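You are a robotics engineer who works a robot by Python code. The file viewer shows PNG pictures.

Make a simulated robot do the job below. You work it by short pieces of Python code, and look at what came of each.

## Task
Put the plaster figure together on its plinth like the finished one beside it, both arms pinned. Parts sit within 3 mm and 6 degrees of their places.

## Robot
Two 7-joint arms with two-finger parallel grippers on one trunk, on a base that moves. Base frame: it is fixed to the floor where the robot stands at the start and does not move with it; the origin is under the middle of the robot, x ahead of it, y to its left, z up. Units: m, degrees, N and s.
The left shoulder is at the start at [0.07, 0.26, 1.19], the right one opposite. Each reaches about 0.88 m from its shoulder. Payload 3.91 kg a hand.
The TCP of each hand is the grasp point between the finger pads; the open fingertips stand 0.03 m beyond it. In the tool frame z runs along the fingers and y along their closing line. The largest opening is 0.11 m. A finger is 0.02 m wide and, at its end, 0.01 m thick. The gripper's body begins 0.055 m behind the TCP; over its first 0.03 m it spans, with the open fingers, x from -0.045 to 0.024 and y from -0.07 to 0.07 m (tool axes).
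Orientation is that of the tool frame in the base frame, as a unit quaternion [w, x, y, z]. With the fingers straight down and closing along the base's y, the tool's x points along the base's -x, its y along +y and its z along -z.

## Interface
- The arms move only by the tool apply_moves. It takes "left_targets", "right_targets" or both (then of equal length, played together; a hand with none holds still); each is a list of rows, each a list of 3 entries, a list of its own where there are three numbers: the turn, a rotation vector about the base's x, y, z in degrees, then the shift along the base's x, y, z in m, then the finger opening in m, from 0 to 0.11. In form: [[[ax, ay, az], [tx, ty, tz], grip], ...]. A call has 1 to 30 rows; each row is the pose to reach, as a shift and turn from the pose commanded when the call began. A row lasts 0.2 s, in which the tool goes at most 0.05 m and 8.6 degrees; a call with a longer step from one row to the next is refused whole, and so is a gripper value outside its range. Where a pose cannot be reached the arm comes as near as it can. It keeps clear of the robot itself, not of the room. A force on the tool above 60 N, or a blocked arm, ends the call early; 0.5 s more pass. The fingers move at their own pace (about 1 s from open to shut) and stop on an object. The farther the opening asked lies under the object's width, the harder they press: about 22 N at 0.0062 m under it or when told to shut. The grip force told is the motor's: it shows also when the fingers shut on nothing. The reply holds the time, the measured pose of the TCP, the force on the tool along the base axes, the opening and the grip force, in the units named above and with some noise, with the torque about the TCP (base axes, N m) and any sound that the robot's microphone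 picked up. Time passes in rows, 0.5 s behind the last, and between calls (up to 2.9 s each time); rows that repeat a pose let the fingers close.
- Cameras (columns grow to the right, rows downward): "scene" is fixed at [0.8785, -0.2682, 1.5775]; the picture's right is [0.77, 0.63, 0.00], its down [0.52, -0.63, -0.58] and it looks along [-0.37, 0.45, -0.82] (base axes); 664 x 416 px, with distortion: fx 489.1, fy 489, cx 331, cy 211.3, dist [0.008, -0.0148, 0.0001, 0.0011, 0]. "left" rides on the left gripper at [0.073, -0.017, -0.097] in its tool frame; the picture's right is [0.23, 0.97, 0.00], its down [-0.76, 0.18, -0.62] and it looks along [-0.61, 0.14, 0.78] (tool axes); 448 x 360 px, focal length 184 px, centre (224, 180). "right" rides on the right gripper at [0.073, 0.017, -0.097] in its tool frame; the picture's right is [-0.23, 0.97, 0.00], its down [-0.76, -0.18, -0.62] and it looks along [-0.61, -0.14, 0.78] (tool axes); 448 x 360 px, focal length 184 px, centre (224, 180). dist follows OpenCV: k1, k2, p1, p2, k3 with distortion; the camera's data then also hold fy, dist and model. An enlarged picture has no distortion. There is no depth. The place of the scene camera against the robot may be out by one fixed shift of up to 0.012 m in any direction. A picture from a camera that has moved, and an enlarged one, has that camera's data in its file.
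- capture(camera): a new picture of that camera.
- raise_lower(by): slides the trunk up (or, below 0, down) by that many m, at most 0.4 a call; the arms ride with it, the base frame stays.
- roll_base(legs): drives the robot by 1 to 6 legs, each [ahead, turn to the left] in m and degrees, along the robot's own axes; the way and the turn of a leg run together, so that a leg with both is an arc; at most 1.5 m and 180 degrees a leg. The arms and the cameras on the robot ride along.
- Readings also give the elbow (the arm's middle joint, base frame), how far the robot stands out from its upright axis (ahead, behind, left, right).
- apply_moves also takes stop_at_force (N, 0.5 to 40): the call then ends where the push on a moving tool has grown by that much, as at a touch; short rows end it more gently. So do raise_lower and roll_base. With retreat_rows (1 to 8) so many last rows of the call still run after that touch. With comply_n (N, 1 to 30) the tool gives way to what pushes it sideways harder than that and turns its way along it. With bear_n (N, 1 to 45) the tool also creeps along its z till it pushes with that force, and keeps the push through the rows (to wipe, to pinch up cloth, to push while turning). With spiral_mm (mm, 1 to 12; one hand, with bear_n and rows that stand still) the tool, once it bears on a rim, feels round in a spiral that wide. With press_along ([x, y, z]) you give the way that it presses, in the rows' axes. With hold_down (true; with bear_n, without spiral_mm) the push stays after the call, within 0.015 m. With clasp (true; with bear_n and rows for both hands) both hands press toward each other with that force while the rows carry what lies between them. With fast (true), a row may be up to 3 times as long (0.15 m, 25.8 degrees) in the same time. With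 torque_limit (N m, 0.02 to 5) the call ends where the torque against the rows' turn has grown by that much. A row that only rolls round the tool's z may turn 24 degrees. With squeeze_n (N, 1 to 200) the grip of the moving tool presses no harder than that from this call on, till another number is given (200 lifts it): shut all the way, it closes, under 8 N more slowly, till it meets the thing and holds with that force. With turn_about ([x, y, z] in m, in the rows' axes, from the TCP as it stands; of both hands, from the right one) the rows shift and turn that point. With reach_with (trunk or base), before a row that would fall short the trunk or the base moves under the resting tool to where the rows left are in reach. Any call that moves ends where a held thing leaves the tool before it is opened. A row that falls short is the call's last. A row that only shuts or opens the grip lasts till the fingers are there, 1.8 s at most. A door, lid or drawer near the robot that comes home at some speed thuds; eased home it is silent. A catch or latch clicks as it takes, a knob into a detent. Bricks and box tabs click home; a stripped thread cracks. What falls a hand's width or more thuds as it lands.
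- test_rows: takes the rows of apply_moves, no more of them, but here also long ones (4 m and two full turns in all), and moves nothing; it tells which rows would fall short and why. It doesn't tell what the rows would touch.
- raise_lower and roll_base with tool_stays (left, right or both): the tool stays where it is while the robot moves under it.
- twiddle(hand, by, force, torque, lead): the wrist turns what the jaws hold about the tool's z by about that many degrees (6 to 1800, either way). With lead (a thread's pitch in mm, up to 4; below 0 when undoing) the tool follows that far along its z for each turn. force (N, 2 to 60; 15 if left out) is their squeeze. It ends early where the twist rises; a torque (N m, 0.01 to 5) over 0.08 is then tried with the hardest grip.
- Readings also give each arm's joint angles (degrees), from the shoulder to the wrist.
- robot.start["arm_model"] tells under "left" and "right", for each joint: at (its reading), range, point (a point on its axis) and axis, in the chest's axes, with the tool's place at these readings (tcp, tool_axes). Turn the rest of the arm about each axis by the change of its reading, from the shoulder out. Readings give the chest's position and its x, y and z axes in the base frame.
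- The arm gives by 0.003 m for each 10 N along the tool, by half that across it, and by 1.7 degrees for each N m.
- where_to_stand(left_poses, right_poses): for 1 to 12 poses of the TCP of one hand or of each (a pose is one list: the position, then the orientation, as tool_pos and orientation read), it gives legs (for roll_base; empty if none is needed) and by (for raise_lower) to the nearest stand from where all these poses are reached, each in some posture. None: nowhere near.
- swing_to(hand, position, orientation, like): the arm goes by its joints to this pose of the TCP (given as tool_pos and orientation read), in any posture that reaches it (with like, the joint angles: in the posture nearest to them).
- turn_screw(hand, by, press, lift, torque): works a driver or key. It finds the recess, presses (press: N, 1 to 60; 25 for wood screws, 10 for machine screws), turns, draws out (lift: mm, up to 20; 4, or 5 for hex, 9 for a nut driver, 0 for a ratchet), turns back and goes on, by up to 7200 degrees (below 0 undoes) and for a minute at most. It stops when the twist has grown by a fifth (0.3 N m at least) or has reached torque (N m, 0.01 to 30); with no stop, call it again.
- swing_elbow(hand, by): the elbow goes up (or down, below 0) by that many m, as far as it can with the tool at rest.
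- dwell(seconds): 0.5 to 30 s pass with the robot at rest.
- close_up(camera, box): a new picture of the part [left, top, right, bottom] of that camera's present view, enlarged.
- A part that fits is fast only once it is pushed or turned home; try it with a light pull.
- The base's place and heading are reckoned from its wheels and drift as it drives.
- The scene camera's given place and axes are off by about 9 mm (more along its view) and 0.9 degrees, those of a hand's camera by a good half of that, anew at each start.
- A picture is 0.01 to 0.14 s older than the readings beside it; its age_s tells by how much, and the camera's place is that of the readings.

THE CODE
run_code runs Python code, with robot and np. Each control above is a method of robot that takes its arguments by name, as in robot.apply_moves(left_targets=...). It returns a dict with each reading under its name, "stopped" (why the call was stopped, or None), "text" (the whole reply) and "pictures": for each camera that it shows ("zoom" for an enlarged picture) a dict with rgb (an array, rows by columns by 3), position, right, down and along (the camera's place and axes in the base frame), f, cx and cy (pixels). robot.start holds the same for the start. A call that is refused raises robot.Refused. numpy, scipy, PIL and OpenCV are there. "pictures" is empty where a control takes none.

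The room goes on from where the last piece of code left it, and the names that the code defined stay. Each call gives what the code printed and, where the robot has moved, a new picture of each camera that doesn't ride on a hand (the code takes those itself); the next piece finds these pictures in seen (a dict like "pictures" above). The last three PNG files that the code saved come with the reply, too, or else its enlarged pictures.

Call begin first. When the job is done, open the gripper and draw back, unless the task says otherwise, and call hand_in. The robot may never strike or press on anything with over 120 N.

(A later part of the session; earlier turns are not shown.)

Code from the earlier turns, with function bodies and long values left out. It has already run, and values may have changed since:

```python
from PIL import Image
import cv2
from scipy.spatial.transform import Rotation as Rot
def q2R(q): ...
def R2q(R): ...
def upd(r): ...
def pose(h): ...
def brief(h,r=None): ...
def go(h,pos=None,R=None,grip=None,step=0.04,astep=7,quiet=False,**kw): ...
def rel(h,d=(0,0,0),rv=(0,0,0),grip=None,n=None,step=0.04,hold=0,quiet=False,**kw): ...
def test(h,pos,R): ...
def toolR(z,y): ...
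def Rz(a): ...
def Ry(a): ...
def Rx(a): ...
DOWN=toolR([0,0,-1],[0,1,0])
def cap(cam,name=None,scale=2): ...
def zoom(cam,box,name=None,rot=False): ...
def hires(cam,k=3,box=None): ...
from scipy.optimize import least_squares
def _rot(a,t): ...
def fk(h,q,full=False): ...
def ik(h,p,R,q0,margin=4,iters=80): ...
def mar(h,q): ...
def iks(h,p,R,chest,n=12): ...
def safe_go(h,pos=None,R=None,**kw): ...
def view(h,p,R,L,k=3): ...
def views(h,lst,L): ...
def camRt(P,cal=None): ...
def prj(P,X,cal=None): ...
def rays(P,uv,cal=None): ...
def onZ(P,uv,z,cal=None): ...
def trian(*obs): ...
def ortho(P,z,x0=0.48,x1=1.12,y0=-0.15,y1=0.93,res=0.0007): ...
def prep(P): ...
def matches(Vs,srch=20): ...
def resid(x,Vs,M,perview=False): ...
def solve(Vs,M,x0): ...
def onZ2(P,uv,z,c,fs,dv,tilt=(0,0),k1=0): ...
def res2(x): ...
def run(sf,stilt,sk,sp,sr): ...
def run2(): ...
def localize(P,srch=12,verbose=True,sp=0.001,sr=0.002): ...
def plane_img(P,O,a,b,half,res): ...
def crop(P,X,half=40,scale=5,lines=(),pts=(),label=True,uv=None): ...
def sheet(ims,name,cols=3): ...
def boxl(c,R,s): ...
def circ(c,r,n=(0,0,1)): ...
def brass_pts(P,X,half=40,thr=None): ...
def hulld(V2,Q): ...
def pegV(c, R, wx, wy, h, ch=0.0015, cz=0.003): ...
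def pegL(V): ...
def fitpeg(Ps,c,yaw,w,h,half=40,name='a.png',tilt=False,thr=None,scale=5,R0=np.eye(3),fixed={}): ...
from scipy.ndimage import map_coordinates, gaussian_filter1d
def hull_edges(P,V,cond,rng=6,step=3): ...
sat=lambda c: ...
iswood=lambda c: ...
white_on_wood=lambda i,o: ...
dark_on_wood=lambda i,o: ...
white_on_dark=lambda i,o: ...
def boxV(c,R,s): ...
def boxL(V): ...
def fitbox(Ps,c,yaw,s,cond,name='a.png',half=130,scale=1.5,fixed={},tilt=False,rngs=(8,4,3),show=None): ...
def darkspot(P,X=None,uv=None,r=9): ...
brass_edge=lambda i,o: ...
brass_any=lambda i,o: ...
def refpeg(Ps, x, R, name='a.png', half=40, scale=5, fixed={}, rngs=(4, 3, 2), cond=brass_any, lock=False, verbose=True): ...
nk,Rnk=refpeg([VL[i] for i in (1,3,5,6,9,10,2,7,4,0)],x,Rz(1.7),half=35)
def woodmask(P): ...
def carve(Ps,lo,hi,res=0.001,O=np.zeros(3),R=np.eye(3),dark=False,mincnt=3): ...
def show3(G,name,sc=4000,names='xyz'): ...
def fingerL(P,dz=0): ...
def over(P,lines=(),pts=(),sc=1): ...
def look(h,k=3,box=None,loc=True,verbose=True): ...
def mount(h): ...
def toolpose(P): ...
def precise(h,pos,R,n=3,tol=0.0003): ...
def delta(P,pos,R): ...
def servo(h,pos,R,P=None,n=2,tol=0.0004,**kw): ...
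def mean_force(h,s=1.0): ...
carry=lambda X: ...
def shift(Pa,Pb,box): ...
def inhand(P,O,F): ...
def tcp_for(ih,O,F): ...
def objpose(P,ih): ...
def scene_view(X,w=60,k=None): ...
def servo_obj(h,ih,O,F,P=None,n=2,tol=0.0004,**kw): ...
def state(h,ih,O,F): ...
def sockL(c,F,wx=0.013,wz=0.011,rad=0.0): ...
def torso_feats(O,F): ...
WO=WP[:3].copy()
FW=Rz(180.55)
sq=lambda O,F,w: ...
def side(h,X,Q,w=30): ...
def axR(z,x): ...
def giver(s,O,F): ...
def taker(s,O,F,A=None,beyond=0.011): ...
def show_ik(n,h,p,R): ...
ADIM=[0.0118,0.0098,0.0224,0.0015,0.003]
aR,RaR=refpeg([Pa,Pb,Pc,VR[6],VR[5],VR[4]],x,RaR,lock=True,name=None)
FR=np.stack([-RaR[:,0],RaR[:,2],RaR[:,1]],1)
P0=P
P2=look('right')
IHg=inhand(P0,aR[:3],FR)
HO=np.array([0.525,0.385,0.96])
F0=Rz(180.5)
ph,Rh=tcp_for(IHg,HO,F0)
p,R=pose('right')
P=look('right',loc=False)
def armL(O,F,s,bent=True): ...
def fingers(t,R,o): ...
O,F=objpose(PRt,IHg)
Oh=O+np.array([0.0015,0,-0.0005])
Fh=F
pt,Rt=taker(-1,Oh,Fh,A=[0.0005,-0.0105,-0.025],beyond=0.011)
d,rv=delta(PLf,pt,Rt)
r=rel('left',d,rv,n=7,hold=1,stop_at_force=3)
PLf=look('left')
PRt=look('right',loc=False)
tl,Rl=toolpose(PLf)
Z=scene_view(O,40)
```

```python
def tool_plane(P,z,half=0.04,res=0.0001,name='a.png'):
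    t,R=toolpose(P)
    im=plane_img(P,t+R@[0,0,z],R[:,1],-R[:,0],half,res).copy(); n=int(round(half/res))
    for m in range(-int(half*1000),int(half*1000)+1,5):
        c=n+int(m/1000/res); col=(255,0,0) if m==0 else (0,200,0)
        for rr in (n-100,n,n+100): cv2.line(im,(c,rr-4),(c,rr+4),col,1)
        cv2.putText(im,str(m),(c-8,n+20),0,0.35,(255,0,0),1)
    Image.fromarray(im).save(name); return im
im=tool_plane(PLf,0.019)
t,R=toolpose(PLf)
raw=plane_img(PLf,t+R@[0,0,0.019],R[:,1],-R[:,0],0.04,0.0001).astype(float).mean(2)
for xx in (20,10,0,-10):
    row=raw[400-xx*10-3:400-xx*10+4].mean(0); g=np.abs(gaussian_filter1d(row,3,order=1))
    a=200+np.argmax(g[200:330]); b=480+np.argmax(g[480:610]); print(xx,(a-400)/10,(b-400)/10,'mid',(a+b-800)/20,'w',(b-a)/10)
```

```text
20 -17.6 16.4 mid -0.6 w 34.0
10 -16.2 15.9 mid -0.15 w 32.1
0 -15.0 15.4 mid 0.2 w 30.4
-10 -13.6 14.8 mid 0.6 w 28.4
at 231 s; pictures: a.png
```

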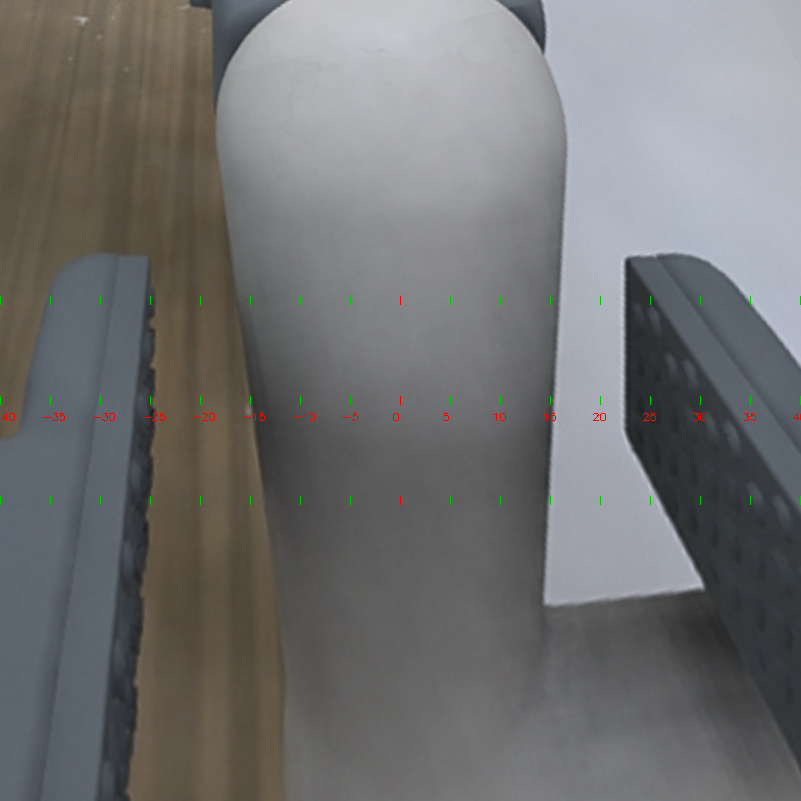

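```python
rel('left',grip=0.036,n=1,quiet=True); r=rel('left',grip=0.0,n=1,hold=2); brief('right')
r=upd(robot.dwell(seconds=1)); print(r['left_mean force'],r['right_mean force'])
PL1=look('left',loc=False); PR1=look('right',loc=False)
Image.fromarray(np.hstack([PL1['rgb'][250:700,500:1000],PR1['rgb'][::-1,::-1][170:620,420:920]])).save('a.png')
```

```text
left t 232.4 pos [0.5236, 0.4162, 0.9396] q [0.416, 0.574, -0.57, 0.416] F [1.0, -0.8, 0.7] T [0.02, -0.01, 0.03] open 0.0315 gf 22.1 stopped None
right t 232.4 pos [0.5249, 0.3561, 0.9594] q [0.495, -0.5, 0.499, 0.507] F [-0.8, 0.5, -0.2] T [-0.03, 0.03, 0.03] open 0.0118 gf 22.0 stopped None
[1.41, -1.03, 0.73] [-1.74, 0.9, -1.61]
at 233 s; pictures: scene, a.png
```

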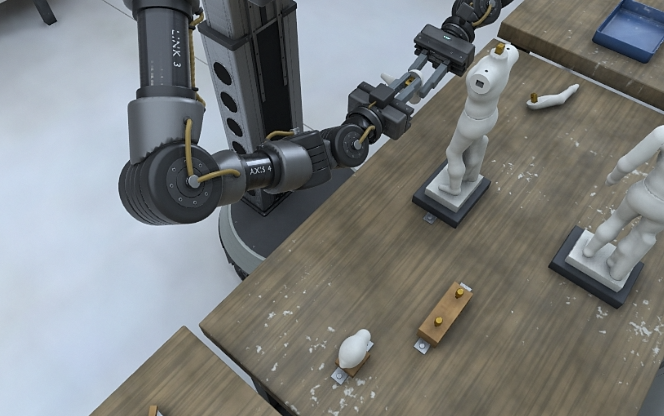

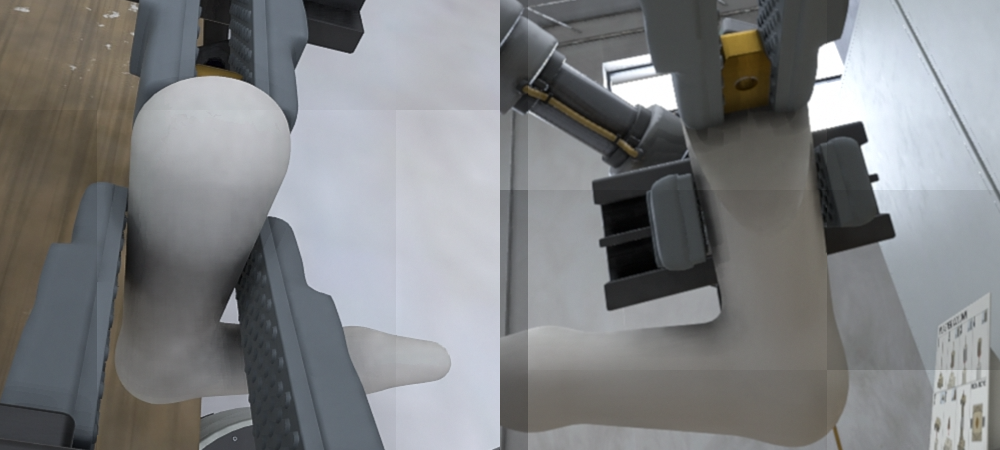

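```python
r=rel('right',grip=0.018,n=1,hold=1)
r=upd(robot.dwell(seconds=2)); print(r['left_mean force'],r['right_mean force'],r['left_opening'])
PL2=look('left',loc=False); PR2=look('right',loc=False)
Image.fromarray(np.vstack([np.hstack([a['rgb'][250:700,500:1000],b['rgb'][::-1,::-1][170:620,420:920]]) for a,b in ((PL1,PR1),(PL2,PR2))])).save('a.png')
```

```text
right t 234.2 pos [0.5253, 0.356, 0.9594] q [0.495, -0.499, 0.499, 0.506] F [0.1, -0.4, 0.6] T [-0.02, 0.0, -0.03] open 0.0176 gf 0.0 stopped None
[-0.06, 0.03, 0.15] [0.07, -0.15, 0.16] 0.0315
at 236 s; pictures: scene, a.png
```

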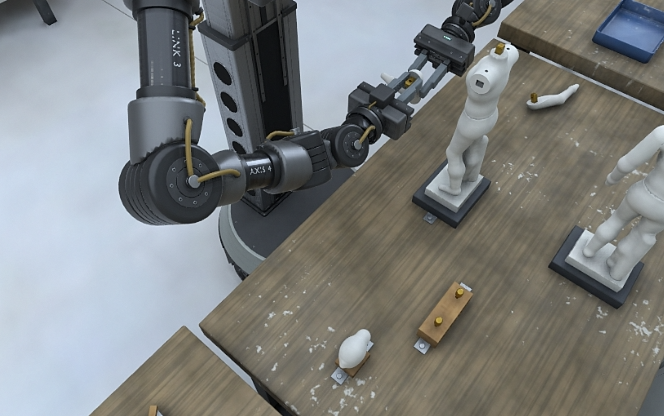

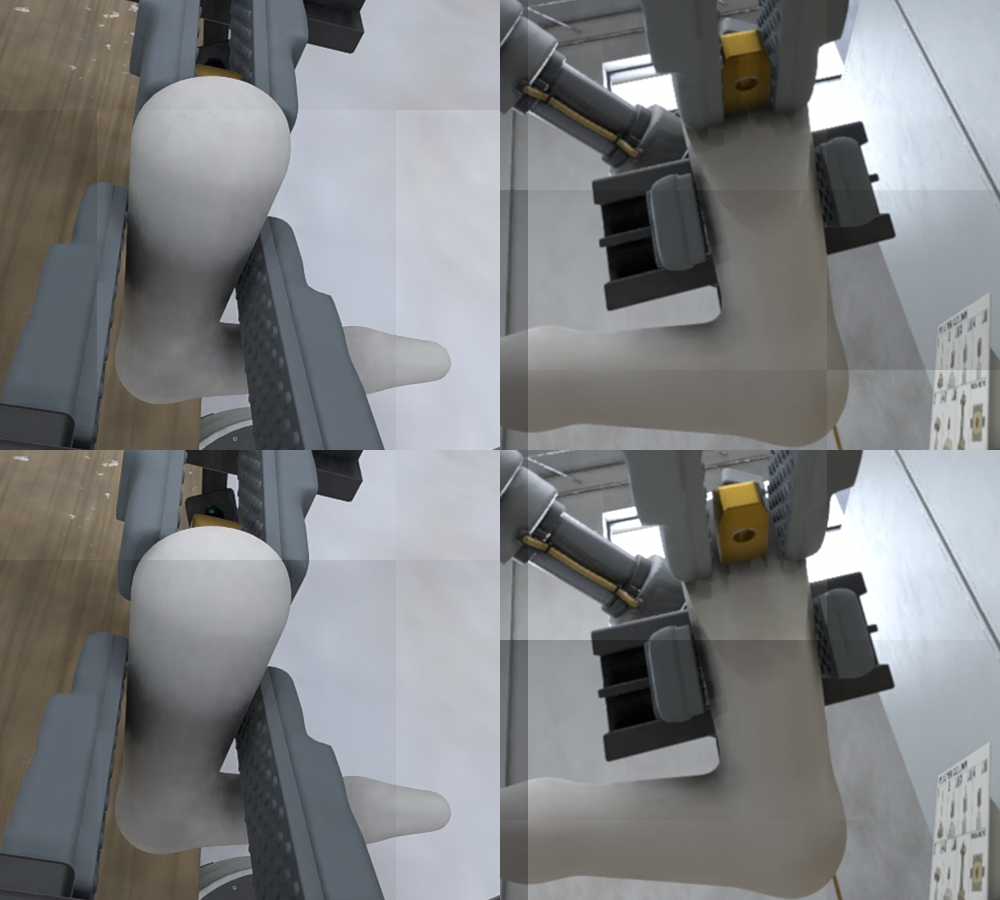

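```python
rel('right',grip=0.05,n=1,quiet=True)
rel('right',(0,-0.04,0),n=4,hold=1)
Z=scene_view(O,25); PR3=look('right',loc=False); PL3=look('left')
Rpeg=lambda F,s:F@np.array([[1,0,0],[0,0,-s],[0,s,0]])
xa,Ra=refpeg([Z,PR3,PL3],np.r_[Oh,0,ADIM],Rpeg(Fh,-1),lock=True,half=70,scale=3,rngs=(6,4,3))
print(xa[:3]-Oh,Rot.from_matrix(Ra@Rpeg(Fh,-1).T).as_rotvec(degrees=True))
print(Rot.from_matrix(Ra@Rpeg(F0,-1).T).as_rotvec(degrees=True))
```

```text
right t 238.6 pos [0.5248, 0.3159, 0.9594] q [0.495, -0.5, 0.499, 0.506] F [-0.3, -0.8, -0.2] T [0.01, 0.02, 0.02] open 0.05 gf 0.0 stopped None
localize n 7 px 0.06 fix [ 1.09 -0.65  0.17] [-0.04 -0.07  0.02]
foot [0.5249 0.3865 0.9594] dims [11.8  9.8 22.4  1.5  3. ] R [[-1.0, -0.0026, 0.004], [-0.004, 0.0069, -1.0], [0.0026, -1.0, -0.0069]] n,med [(315, 0.3), (59, 1.73), (41, 0.1)]
[-0.0002 -0.0005  0.0005] [ 0.2519 -0.0094 -0.1743]
[ 0.3941  0.2288 -0.3489]
at 239 s; pictures: scene, a.png
```

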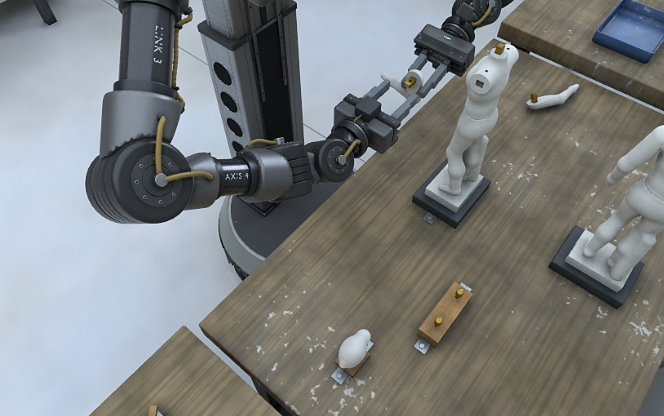

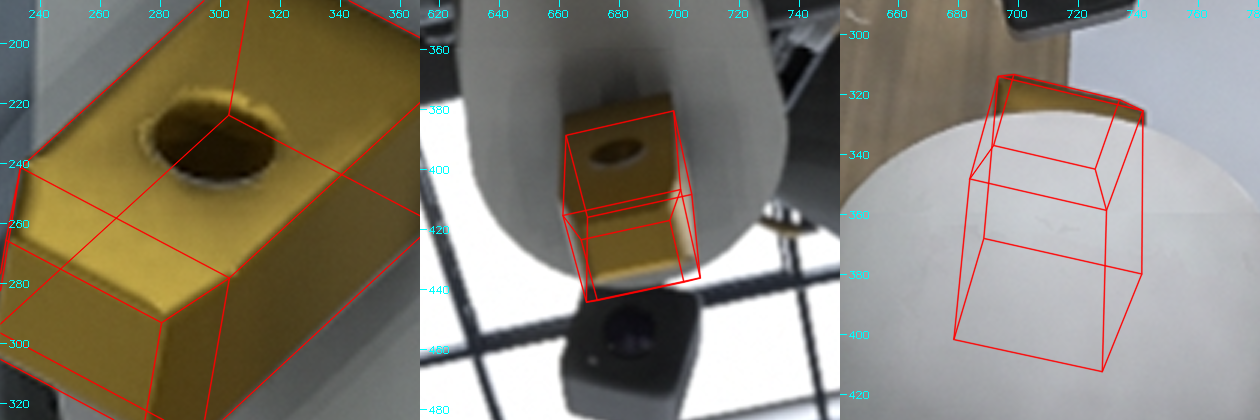

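```python
Fa=Ra@Rpeg(np.eye(3),-1).T
IHa=inhand(PL3,xa[:3],Fa); print(IHa)
SKR=WO+FW@[-0.001,-0.047,0.084]; SKL=WO+FW@[-0.001,0.047,0.084]
p,R=pose('right')
r=safe_go('right',[0.54,0.18,1.02],R,step=0.03,quiet=True)
r=safe_go('right',[0.58,0.18,1.20],Rz(-250)@DOWN,step=0.03,astep=6); print(r['right_joint angles'])
pi_,Ri=tcp_for(IHa,SKR+[0,0.045,0],FW); print(pi_)
p,R=pose('left')
r=safe_go('left',[0.53,0.50,1.0],R,step=0.02,quiet=True)
r=safe_go('left',pi_+[0,0.03,0],Ri,step=0.02)
r=safe_go('left',pi_,Ri,step=0.01); print(r['left_joint angles'])
Rv=Rz(-180)@DOWN
print(test('right',[0.66,0.40,1.20],Rv))
PL4=look('left'); O,F=objpose(PL4,IHa); print(O-SKR)
Image.fromarray(over(PL4,armL(O,F,-1)[:7]+sockL(SKR,FW,0.0126,0.0106,0.017)+torso_feats(WO,FW))).save('a.png')
```

```text
(array([ 0.0273, -0.0007,  0.0238]), array([[ 0.0006,  0.3022,  0.9532],
       [ 1.    , -0.    , -0.0007],
       [-0.0002,  0.9532, -0.3022]]))
right t 243.7 pos [0.5796, 0.1815, 1.2] q [0.0, 0.819, -0.573, -0.003] F [-0.1, -0.2, -0.3] T [0.01, 0.0, 0.01] open 0.05 gf 0.1 stopped None
[129.9, 33.4, -104.3, 132.6, -73.0, 30.1, 79.8]
[0.6641 0.505  1.0428]
left t 247.6 pos [0.665, 0.5362, 1.0426] q [0.416, 0.575, -0.569, 0.416] F [1.2, 0.3, -1.8] T [0.01, -0.03, -0.01] open 0.0315 gf 22.3 stopped None
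left t 248.8 pos [0.6632, 0.5035, 1.0418] q [0.415, 0.573, -0.568, 0.42] F [-0.1, 0.1, -0.8] T [-0.01, -0.04, 0.0] open 0.0315 gf 22.2 stopped None
[80.2, 50.9, -110.2, 110.5, -3.5, 24.3, -116.6]
every row is in reach
localize n 6 px 0.06 fix [ 0.22 -0.03  0.09] [-0.02 -0.01  0.04]
[-0.0013  0.0428 -0.0002]
at 249 s; pictures: scene, a.png
```

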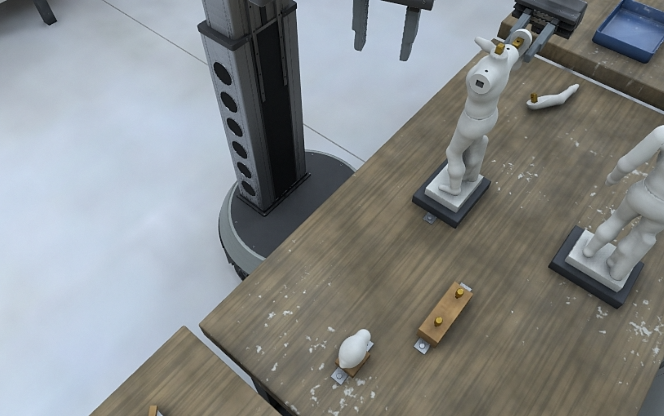

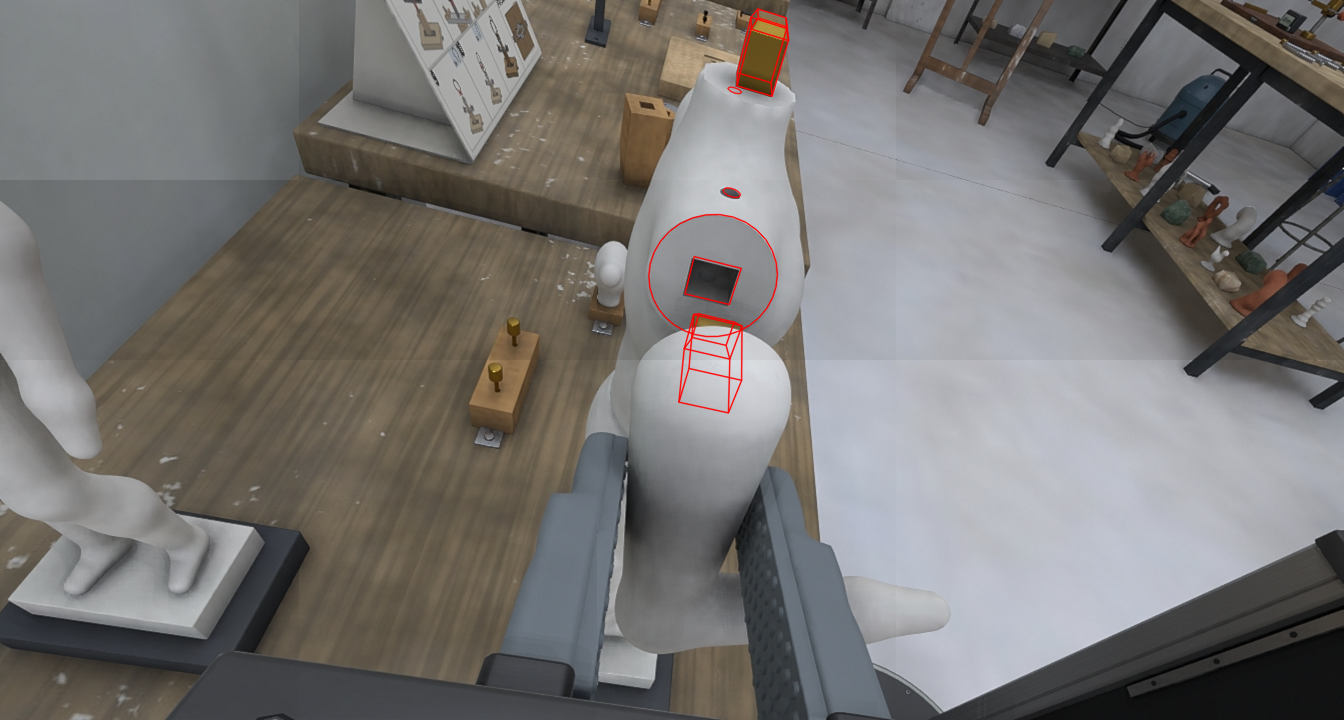

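```python
r=safe_go('right',[0.66,0.30,1.21],Rz(-200)@DOWN,step=0.03,astep=6,quiet=True)
r=safe_go('right',[0.665,0.40,1.19],Rv,step=0.02); print(r['right_joint angles'],r['right_elbow'])
upd(robot.dwell(seconds=0.5))
PR5=look('right'); PL5=look('left')
HR=WO+FW@[-0.001,-0.0349,0.101]; HL=WO+FW@[-0.001,0.0349,0.101]
O,F=objpose(PL5,IHa); print(O-SKR)
xa,Ra=refpeg([PR5,PL5],np.r_[O,0,ADIM],Rpeg(F,-1),lock=True,name=None,rngs=(6,4,3))
print(xa[:3]-O,Rot.from_matrix(Ra@Rpeg(F,-1).T).as_rotvec(degrees=True))
Image.fromarray(over(PR5,armL(O,F,-1)[:9]+sockL(SKR,FW,0.0126,0.0106,0.017)+torso_feats(WO,FW))).save('a.png')
sheet([crop(PR5,SKR+[0,0.01,0.01],130,3.5,armL(O,F,-1)[:8]+sockL(SKR,FW,0.0126,0.0106,0.017)+torso_feats(WO,FW))],'b.png',1)
```

```text
right t 253.0 pos [0.666, 0.4005, 1.1915] q [0.001, 1.0, -0.004, -0.003] F [0.5, -1.0, -0.3] T [-0.01, -0.01, 0.0] open 0.05 gf 0.1 stopped None
[127.3, -3.1, -111.7, 93.6, -63.6, 35.9, 8.5] [0.5677, 0.1805, 1.5114]
localize n 19 px 0.09 fix [ 0.22 -0.56 -0.21] [-0.08 -0.04  0.02]
localize n 6 px 0.08 fix [ 1.31 -0.29  0.11] [-0.03 -0.09  0.02]
[-0.0017  0.044   0.0001]
foot [0.6635 0.4745 1.0609] dims [11.8  9.8 22.4  1.5  3. ] R [[-0.9989, -0.024, 0.0394], [-0.037, -0.0952, -0.9948], [0.0277, -0.9952, 0.0942]] n,med [(120, 0.18), (39, 0.36)]
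[ 0.0002  0.0015 -0.0009] [-5.3626  2.3218  0.9372]
at 254 s; pictures: scene, a.png, b.png
```

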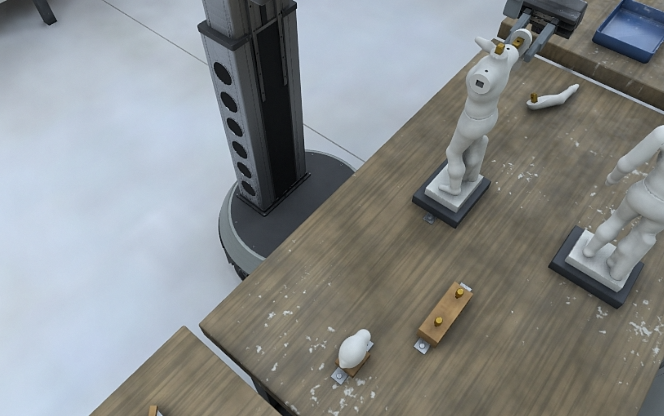

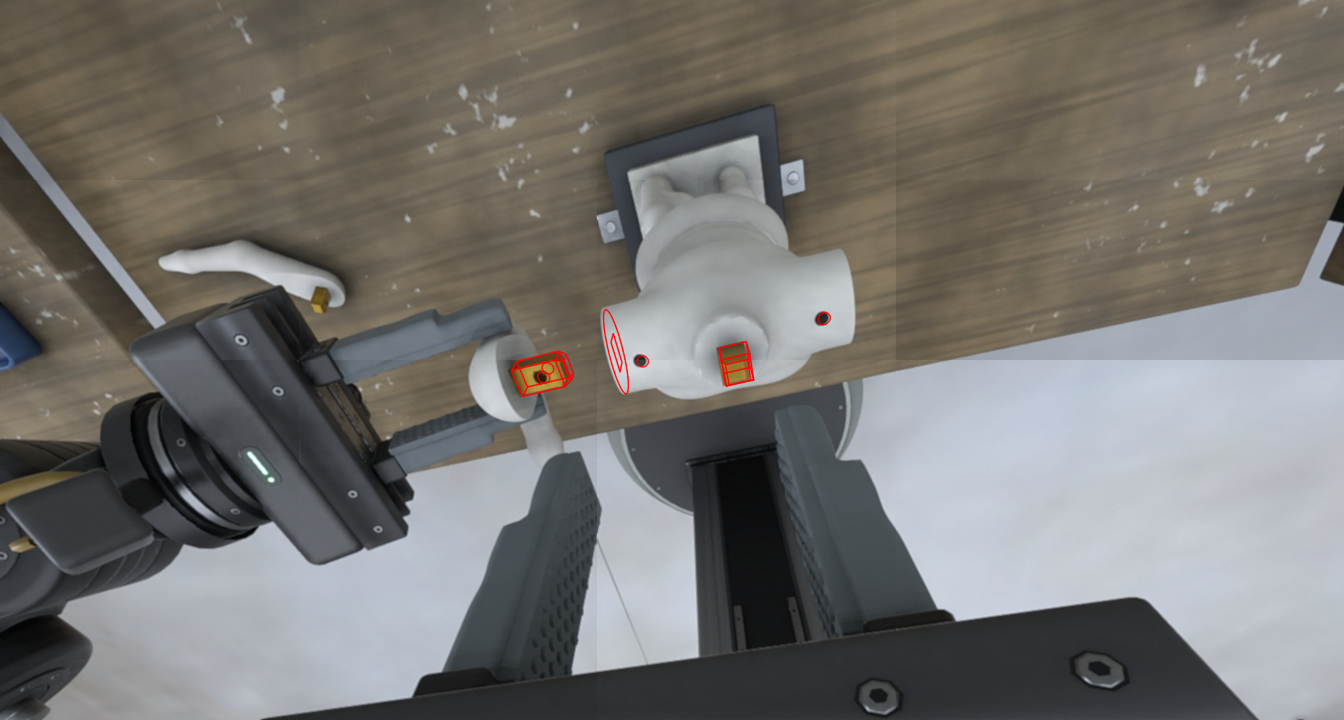

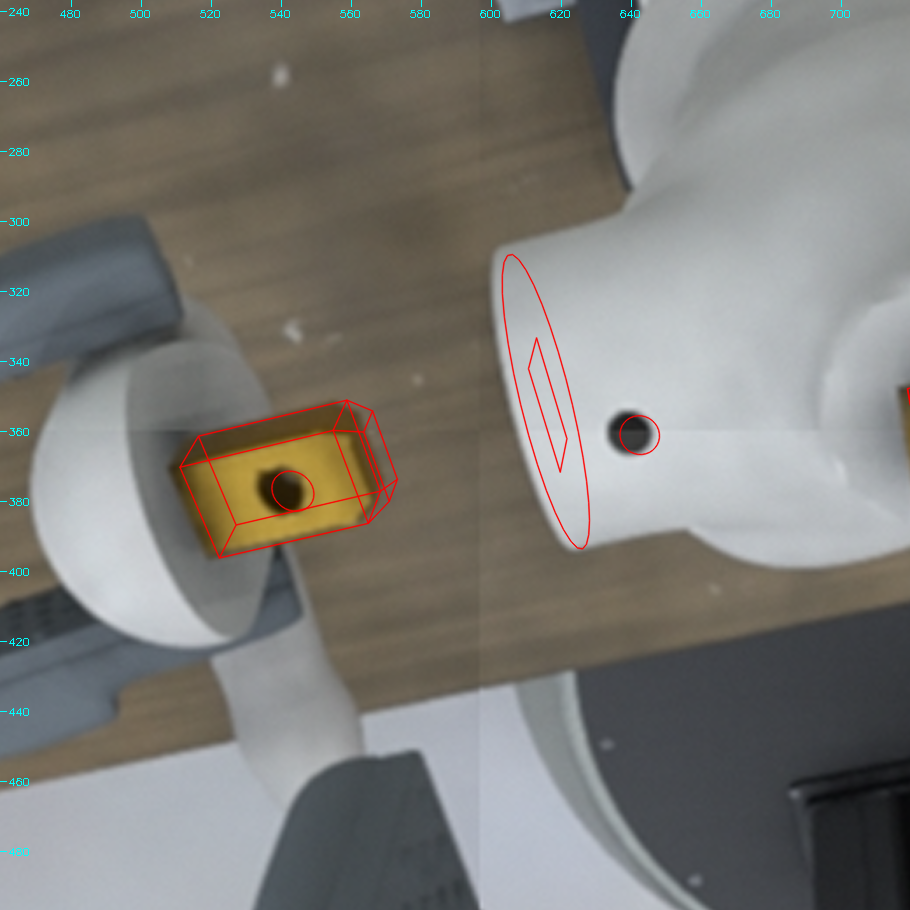

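```python
NV=pegV(WO+FW@[0.001,0,0.1136],FW,*nk[4:])
def sockV(c): return np.array([np.array(c)+FW@[a*0.0063,0,b*0.0053] for a,b in [(1,1),(1,-1),(-1,-1),(-1,1)]])
dark_in_white=lambda i,o: o.mean()>i.mean()+25 and abs(sat(o))<0.12 and abs(sat(i))<0.25
def locfig(P,holes=(),socks=(),neck=True,verbose=True):
    if 'fix' not in P: P['fix']=np.zeros(6)
    k=P['f']/551
    for it,rng in enumerate((7,3)):
        hs=[]
        for H in holes:
            uv=prj(P,H); rad=0.0025*P['f']/np.linalg.norm(H-camRt(P)[1])
            if 25<uv[0]<P['rgb'].shape[1]-25 and 25<uv[1]<P['rgb'].shape[0]-25: hs.append((H,np.array(darkspot(P,uv=uv,r=int(rad*1.5+5)))))
        es=[(NV,hull_edges(P,NV,brass_any,int(rng*k),2))] if neck else []
        es+=[(sockV(c),hull_edges(P,sockV(c),dark_in_white,int(rng*k),2)) for c in socks]
        es=[e for e in es if len(e[1])>5]
        def f(y):
            P['fix']=y; out=[y[:3]/0.001,y[3:]/0.002]
            if 'loc' in P: out.append(((prj(P,P['loc'][0])-P['loc'][1])/0.6).ravel())
            for H,uv in hs: out.append((prj(P,H)-uv)/0.3)
            for V,Q in es: out.append(hulld(prj(P,V),Q)/0.8)
            return np.concatenate(out)
        P['fix']=least_squares(f,P['fix'].copy(),loss='soft_l1',x_scale=0.001).x
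    if verbose: print('  locfig',P['cam'],(P['fix'][:3]*1000).round(2),np.degrees(P['fix'][3:]).round(2),'holes',[(prj(P,H)-uv).round(1).tolist() for H,uv in hs],'edges',[(len(Q),round(float(np.median(np.abs(hulld(prj(P,V),Q)))),2)) for V,Q in es])
    return P
locfig(PR5,[HR,HL]); locfig(PL5,[HR],[SKR])
O,F=objpose(PL5,IHa); print(O-SKR,Rot.from_matrix(F@FW.T).as_rotvec(degrees=True))
ph=O+F@[0,0.012,0.0049]; uv=darkspot(PR5,ph,r=11); print(prj(PR5,ph),uv,onZ(PR5,uv,ph[2])-ph)
sheet([crop(PR5,SKR+[0,0.01,0.01],130,3.5,armL(O,F,-1)[:8]+sockL(SKR,FW,0.0126,0.0106,0.017)+torso_feats(WO,FW)),
       crop(PL5,SKR+[0,0.01,0.0],100,4.5,armL(O,F,-1)[:7]+sockL(SKR,FW,0.0126,0.0106,0.017)+torso_feats(WO,FW))],'b.png',2)
```

```text
locfig right [-0.48 -2.11 -0.55] [ 0.08 -0.11  0.03] holes [[0.1, 0.5], [-0.0, -0.1]] edges [(53, 0.01)]
  locfig left [ 0.48 -1.88 -0.46] [-0.01 -0.09  0.26] holes [[-0.2, 0.5]] edges [(70, 0.3), (76, 0.05)]
[-0.0021  0.0423 -0.0005] [-0.0631 -0.1561  0.2266]
[544.7932 376.0418] (np.float64(539.7420467324753), np.float64(376.9716356366363)) [0.0001 0.0022 0.    ]
at 254 s; pictures: b.png
```

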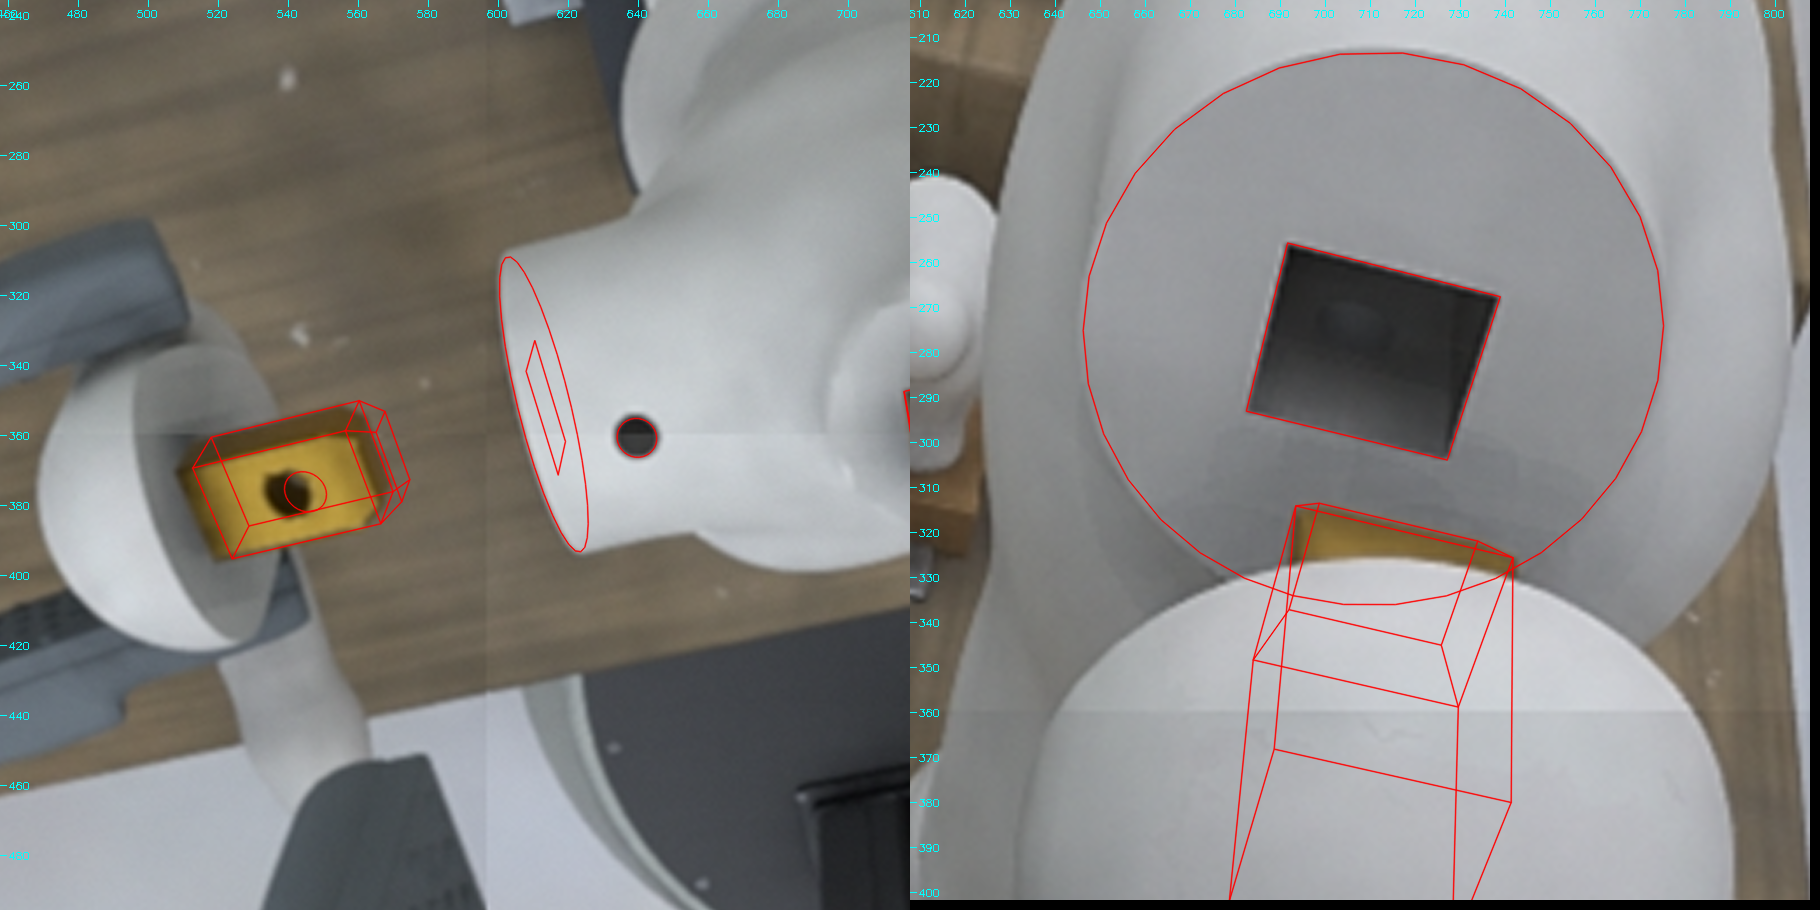

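```python
Z=scene_view(WO+[0,0.04,0.09],42)
im0=over(Z,armL(O,F,-1)[:8]+sockL(SKL,FW,0.0126,0.0106,0.017)+torso_feats(WO,FW),sc=2)
Image.fromarray(im0).save('a.png')
for H in (HR,HL):
    uv=darkspot(Z,H,r=18); print(prj(Z,H)-uv)
for H in (HR,HL):
    obs=[]
    for Q_ in (Z,PR5,PL5):
        if Q_ is PL5 and H is HL: continue
        obs.append((Q_,*darkspot(Q_,H,r=18 if Q_ is Z else 14)))
    X,e=trian(*obs); print((X-H)*1000,e)
```

```text
[-3.3737 -0.304 ]
[-2.4961  0.1349]
[0.2897 0.0737 0.1482] [0.35   0.1251 0.2896]
[0.2742 0.0565 0.2918] [0.1835 0.1835]
at 254 s; pictures: a.png
```

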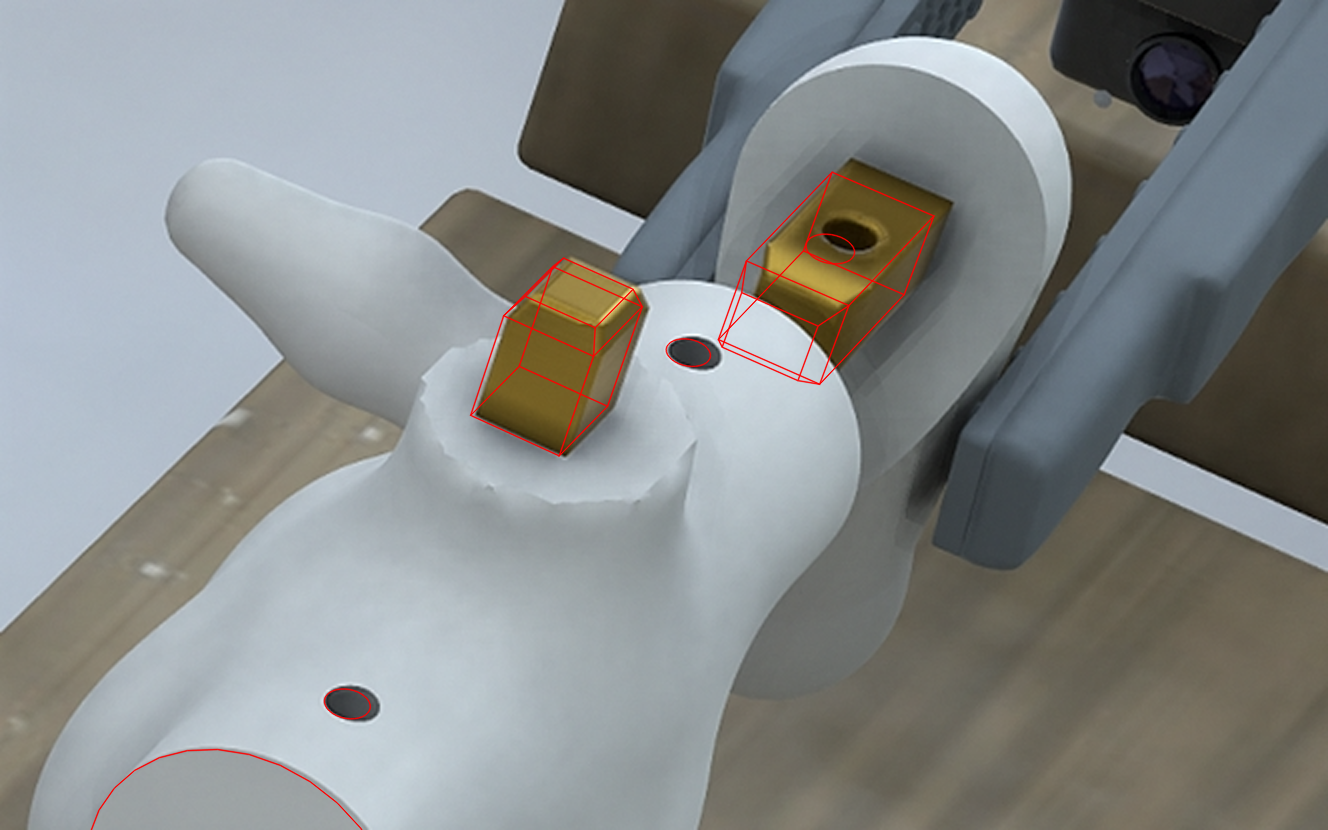

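```python
def scene_fig(X=None,w=42,holes=None):
    Z=scene_view(WO+[0,0.02,0.09] if X is None else X,w); Z['fix']=np.zeros(6)
    hs=[(H,np.array(darkspot(Z,H,r=18))) for H in (holes if holes is not None else (HR,HL))]
    def f(y):
        Z['fix']=np.r_[y,0,0,0]; return np.concatenate([y/0.001]+[(prj(Z,H)-uv)/0.5 for H,uv in hs])
    y=least_squares(f,np.zeros(3),x_scale=0.001).x; Z['fix']=np.r_[y,0,0,0]
    return Z
def hole_uv(P,X,n=(0,0,1),rad=0.0025):
    # centre of the dark hole on the brass face, by template in the face's plane
    im=plane_img(P,X,[1,0,0],[0,1,0],0.006,0.0001).astype(np.float32).mean(2)
    yy,xx=np.mgrid[-34:35,-34:35]; rr=np.hypot(xx,yy)/10
    T=np.where(rr<rad*1000-0.2,-1.0,0)+np.where((rr>rad*1000+0.1)&(rr<3.3),1.0,0); T[T<0]/=-T[T<0].sum(); T[T>0]/=T[T>0].sum()
    res=cv2.filter2D(np.log(im+10),-1,T.astype(np.float32)); sub=res[25:96,25:96]; i,j=np.unravel_index(np.argmax(sub),sub.shape)
    return prj(P,np.array(X)+[(j-35)*1e-4,(i-35)*1e-4,0])
def meas_peg(h,oh,IH,SK,s,holes,use_scene=True,name='b.png',verbose=True):
    PO=look(oh,verbose=False); locfig(PO,holes,verbose=False); PH=look(h,verbose=False)
    O,F=objpose(PH,IH); ph=O+F@[0,-s*0.012,0.0049]
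    obs=[(PO,*hole_uv(PO,ph))]; ims=[]
    if use_scene:
        Z=scene_fig(holes=holes); obs.append((Z,*hole_uv(Z,ph)))
    X,e=trian(*obs) if use_scene else (onZ(PO,obs[0][1:],ph[2]),0)
    O2=O+X-ph
    if verbose: print('  by own camera',(FW.T@(O-SK)*1000).round(2),'triangulated',(FW.T@(O2-SK)*1000).round(2),np.round(e,2),'rot',Rot.from_matrix(F@FW.T).as_rotvec(degrees=True).round(2))
    if name:
        L=armL(O2,F,s)[:8]+sockL(SK,FW,0.0126,0.0106,0.017)+torso_feats(WO,FW)
        sheet([crop(o[0],X,int(0.03*o[0]['f']/np.linalg.norm(X-camRt(o[0])[1])),250/int(0.03*o[0]['f']/np.linalg.norm(X-camRt(o[0])[1])),L,label=False) for o in obs]+[crop(PH,X,100,2.5,label=False)],name)
    return O2,F,PH,PO
O2,F,PH,PO=meas_peg('left','right',IHa,SKR,-1,[HR,HL],name=None)
d=SKR+FW@[0,-0.031,0]-O2; print(d)
r=rel('left',d,n=5,hold=1,stop_at_force=3)
O2,F,PH,PO=meas_peg('left','right',IHa,SKR,-1,[HR,HL])
```

```text
by own camera [  1.33 -43.97   0.1 ] triangulated [  1.41 -44.45   0.14] [0.09 0.09] rot [-0.08 -0.16 -0.01]
[ 0.0015 -0.0134 -0.0001]
left t 255.2 pos [0.6634, 0.4903, 1.0418] q [0.414, 0.574, -0.568, 0.421] F [-0.2, 0.4, -0.7] T [-0.03, -0.04, 0.03] open 0.0315 gf 21.9 stopped None
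  by own camera [  0.72 -29.83  -0.54] triangulated [  0.78 -31.16  -0.31] [0.15 0.15] rot [-0.05 -0.18  0.05]
at 255 s; pictures: scene, b.png
```

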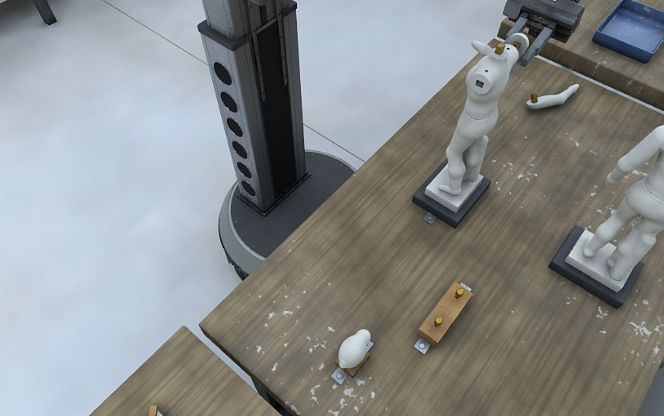

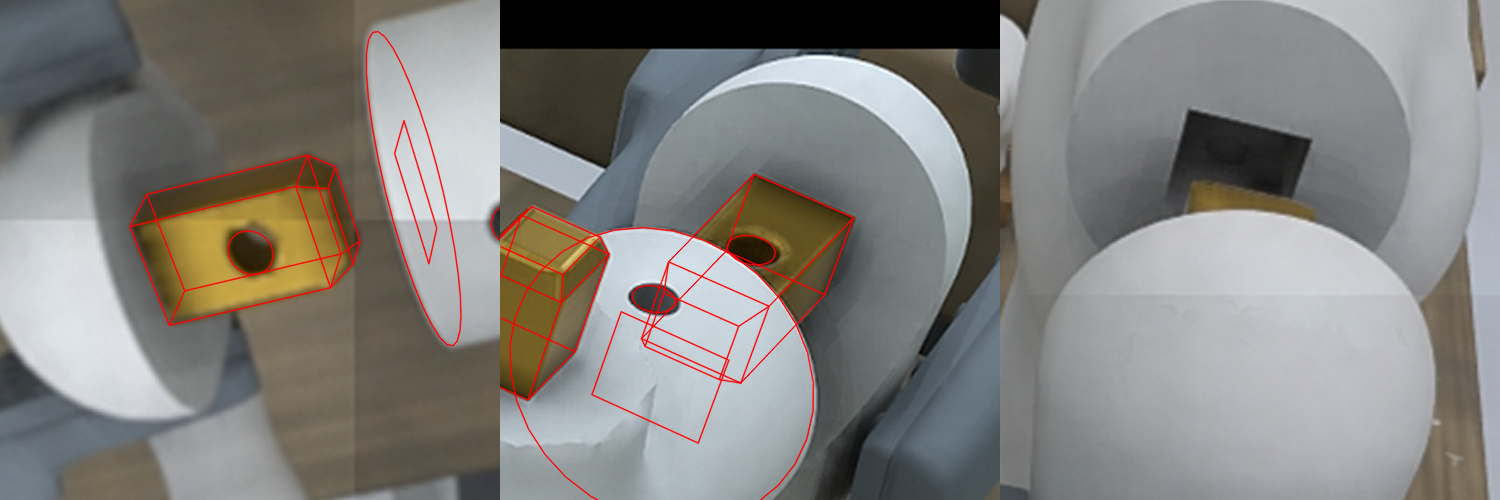

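```python
d=SKR+FW@[0,-0.0245,0]-O2
r=rel('left',d,n=5,hold=1,stop_at_force=2)
O2,F,PH,PO=meas_peg('left','right',IHa,SKR,-1,[HR,HL],use_scene=False)
```

```text
left t 256.7 pos [0.6657, 0.4837, 1.0416] q [0.415, 0.573, -0.568, 0.42] F [0.9, 0.0, -0.7] T [0.01, -0.05, 0.01] open 0.0315 gf 21.8 stopped None
  by own camera [ -1.42 -22.48  -0.23] triangulated [ -0.44 -24.39  -0.23] 0 rot [ 0.02 -0.11  0.02]
at 257 s; pictures: scene, b.png
```

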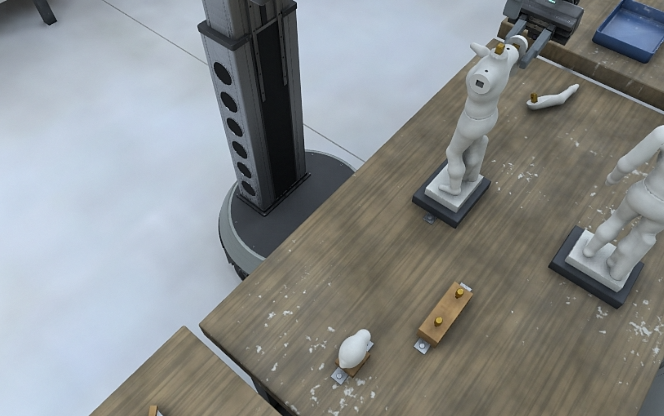

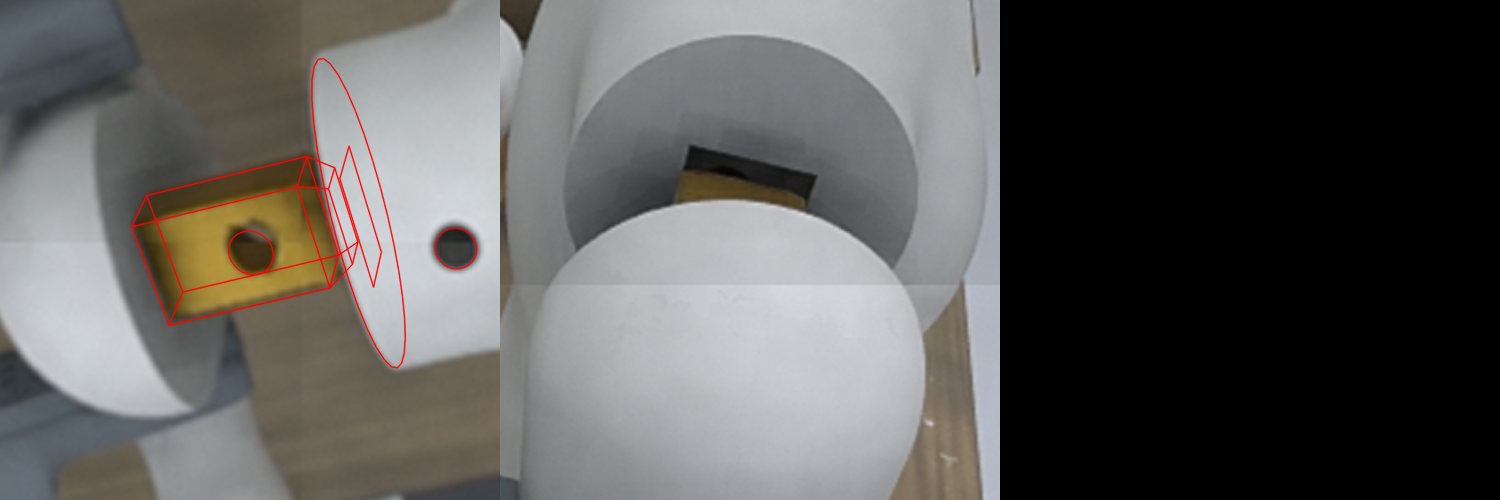

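```python
def pegfit_xy(PO,O,F,s,cond=brass_any):
    mk=lambda y:pegV(O+np.r_[y,0],Rpeg(F,s),*ADIM); y=np.zeros(2)
    for rng in (5,3):
        Q=hull_edges(PO,mk(y),cond,rng,1.0)
        y=least_squares(lambda y:np.r_[hulld(prj(PO,mk(y)),Q),y/0.002],y,loss='soft_l1',f_scale=0.4,x_scale=0.001).x
    return O+np.r_[y,0],len(Q)
O3,n=pegfit_xy(PO,O2,F,-1); print(FW.T@(O3-SKR)*1000,n)
f0=mean_force('left',1); print(f0)
r=rel('left',(-0.0006,-0.007,0.0002),n=7,hold=1,stop_at_force=2.5)
print(mean_force('left',1)-f0)
def pair(h,oh,X,name='b.png'):
    PO=look(oh,verbose=False); locfig(PO,[HR,HL],verbose=True); PH=look(h,verbose=False)
    sheet([crop(PO,X,100,4,torso_feats(WO,FW),label=False),crop(PH,X,130,3,label=False)],name,2); return PH,PO
PH,PO=pair('left','right',SKR)
```

```text
[ -0.8931 -24.1671  -0.2294] 111
[ 0.05  0.17 -1.23]
left t 259.5 pos [0.664, 0.4762, 1.0419] q [0.414, 0.573, -0.568, 0.421] F [0.2, -0.4, -2.6] T [0.08, -0.04, 0.06] open 0.0315 gf 21.9 stopped None
[-0.08  0.14 -1.11]
  locfig right [-0.3  -1.68 -0.44] [ 0.03 -0.08  0.02] holes [[0.2, 0.3], [0.0, 0.0]] edges [(53, 0.04)]
at 261 s; pictures: scene, b.png
```

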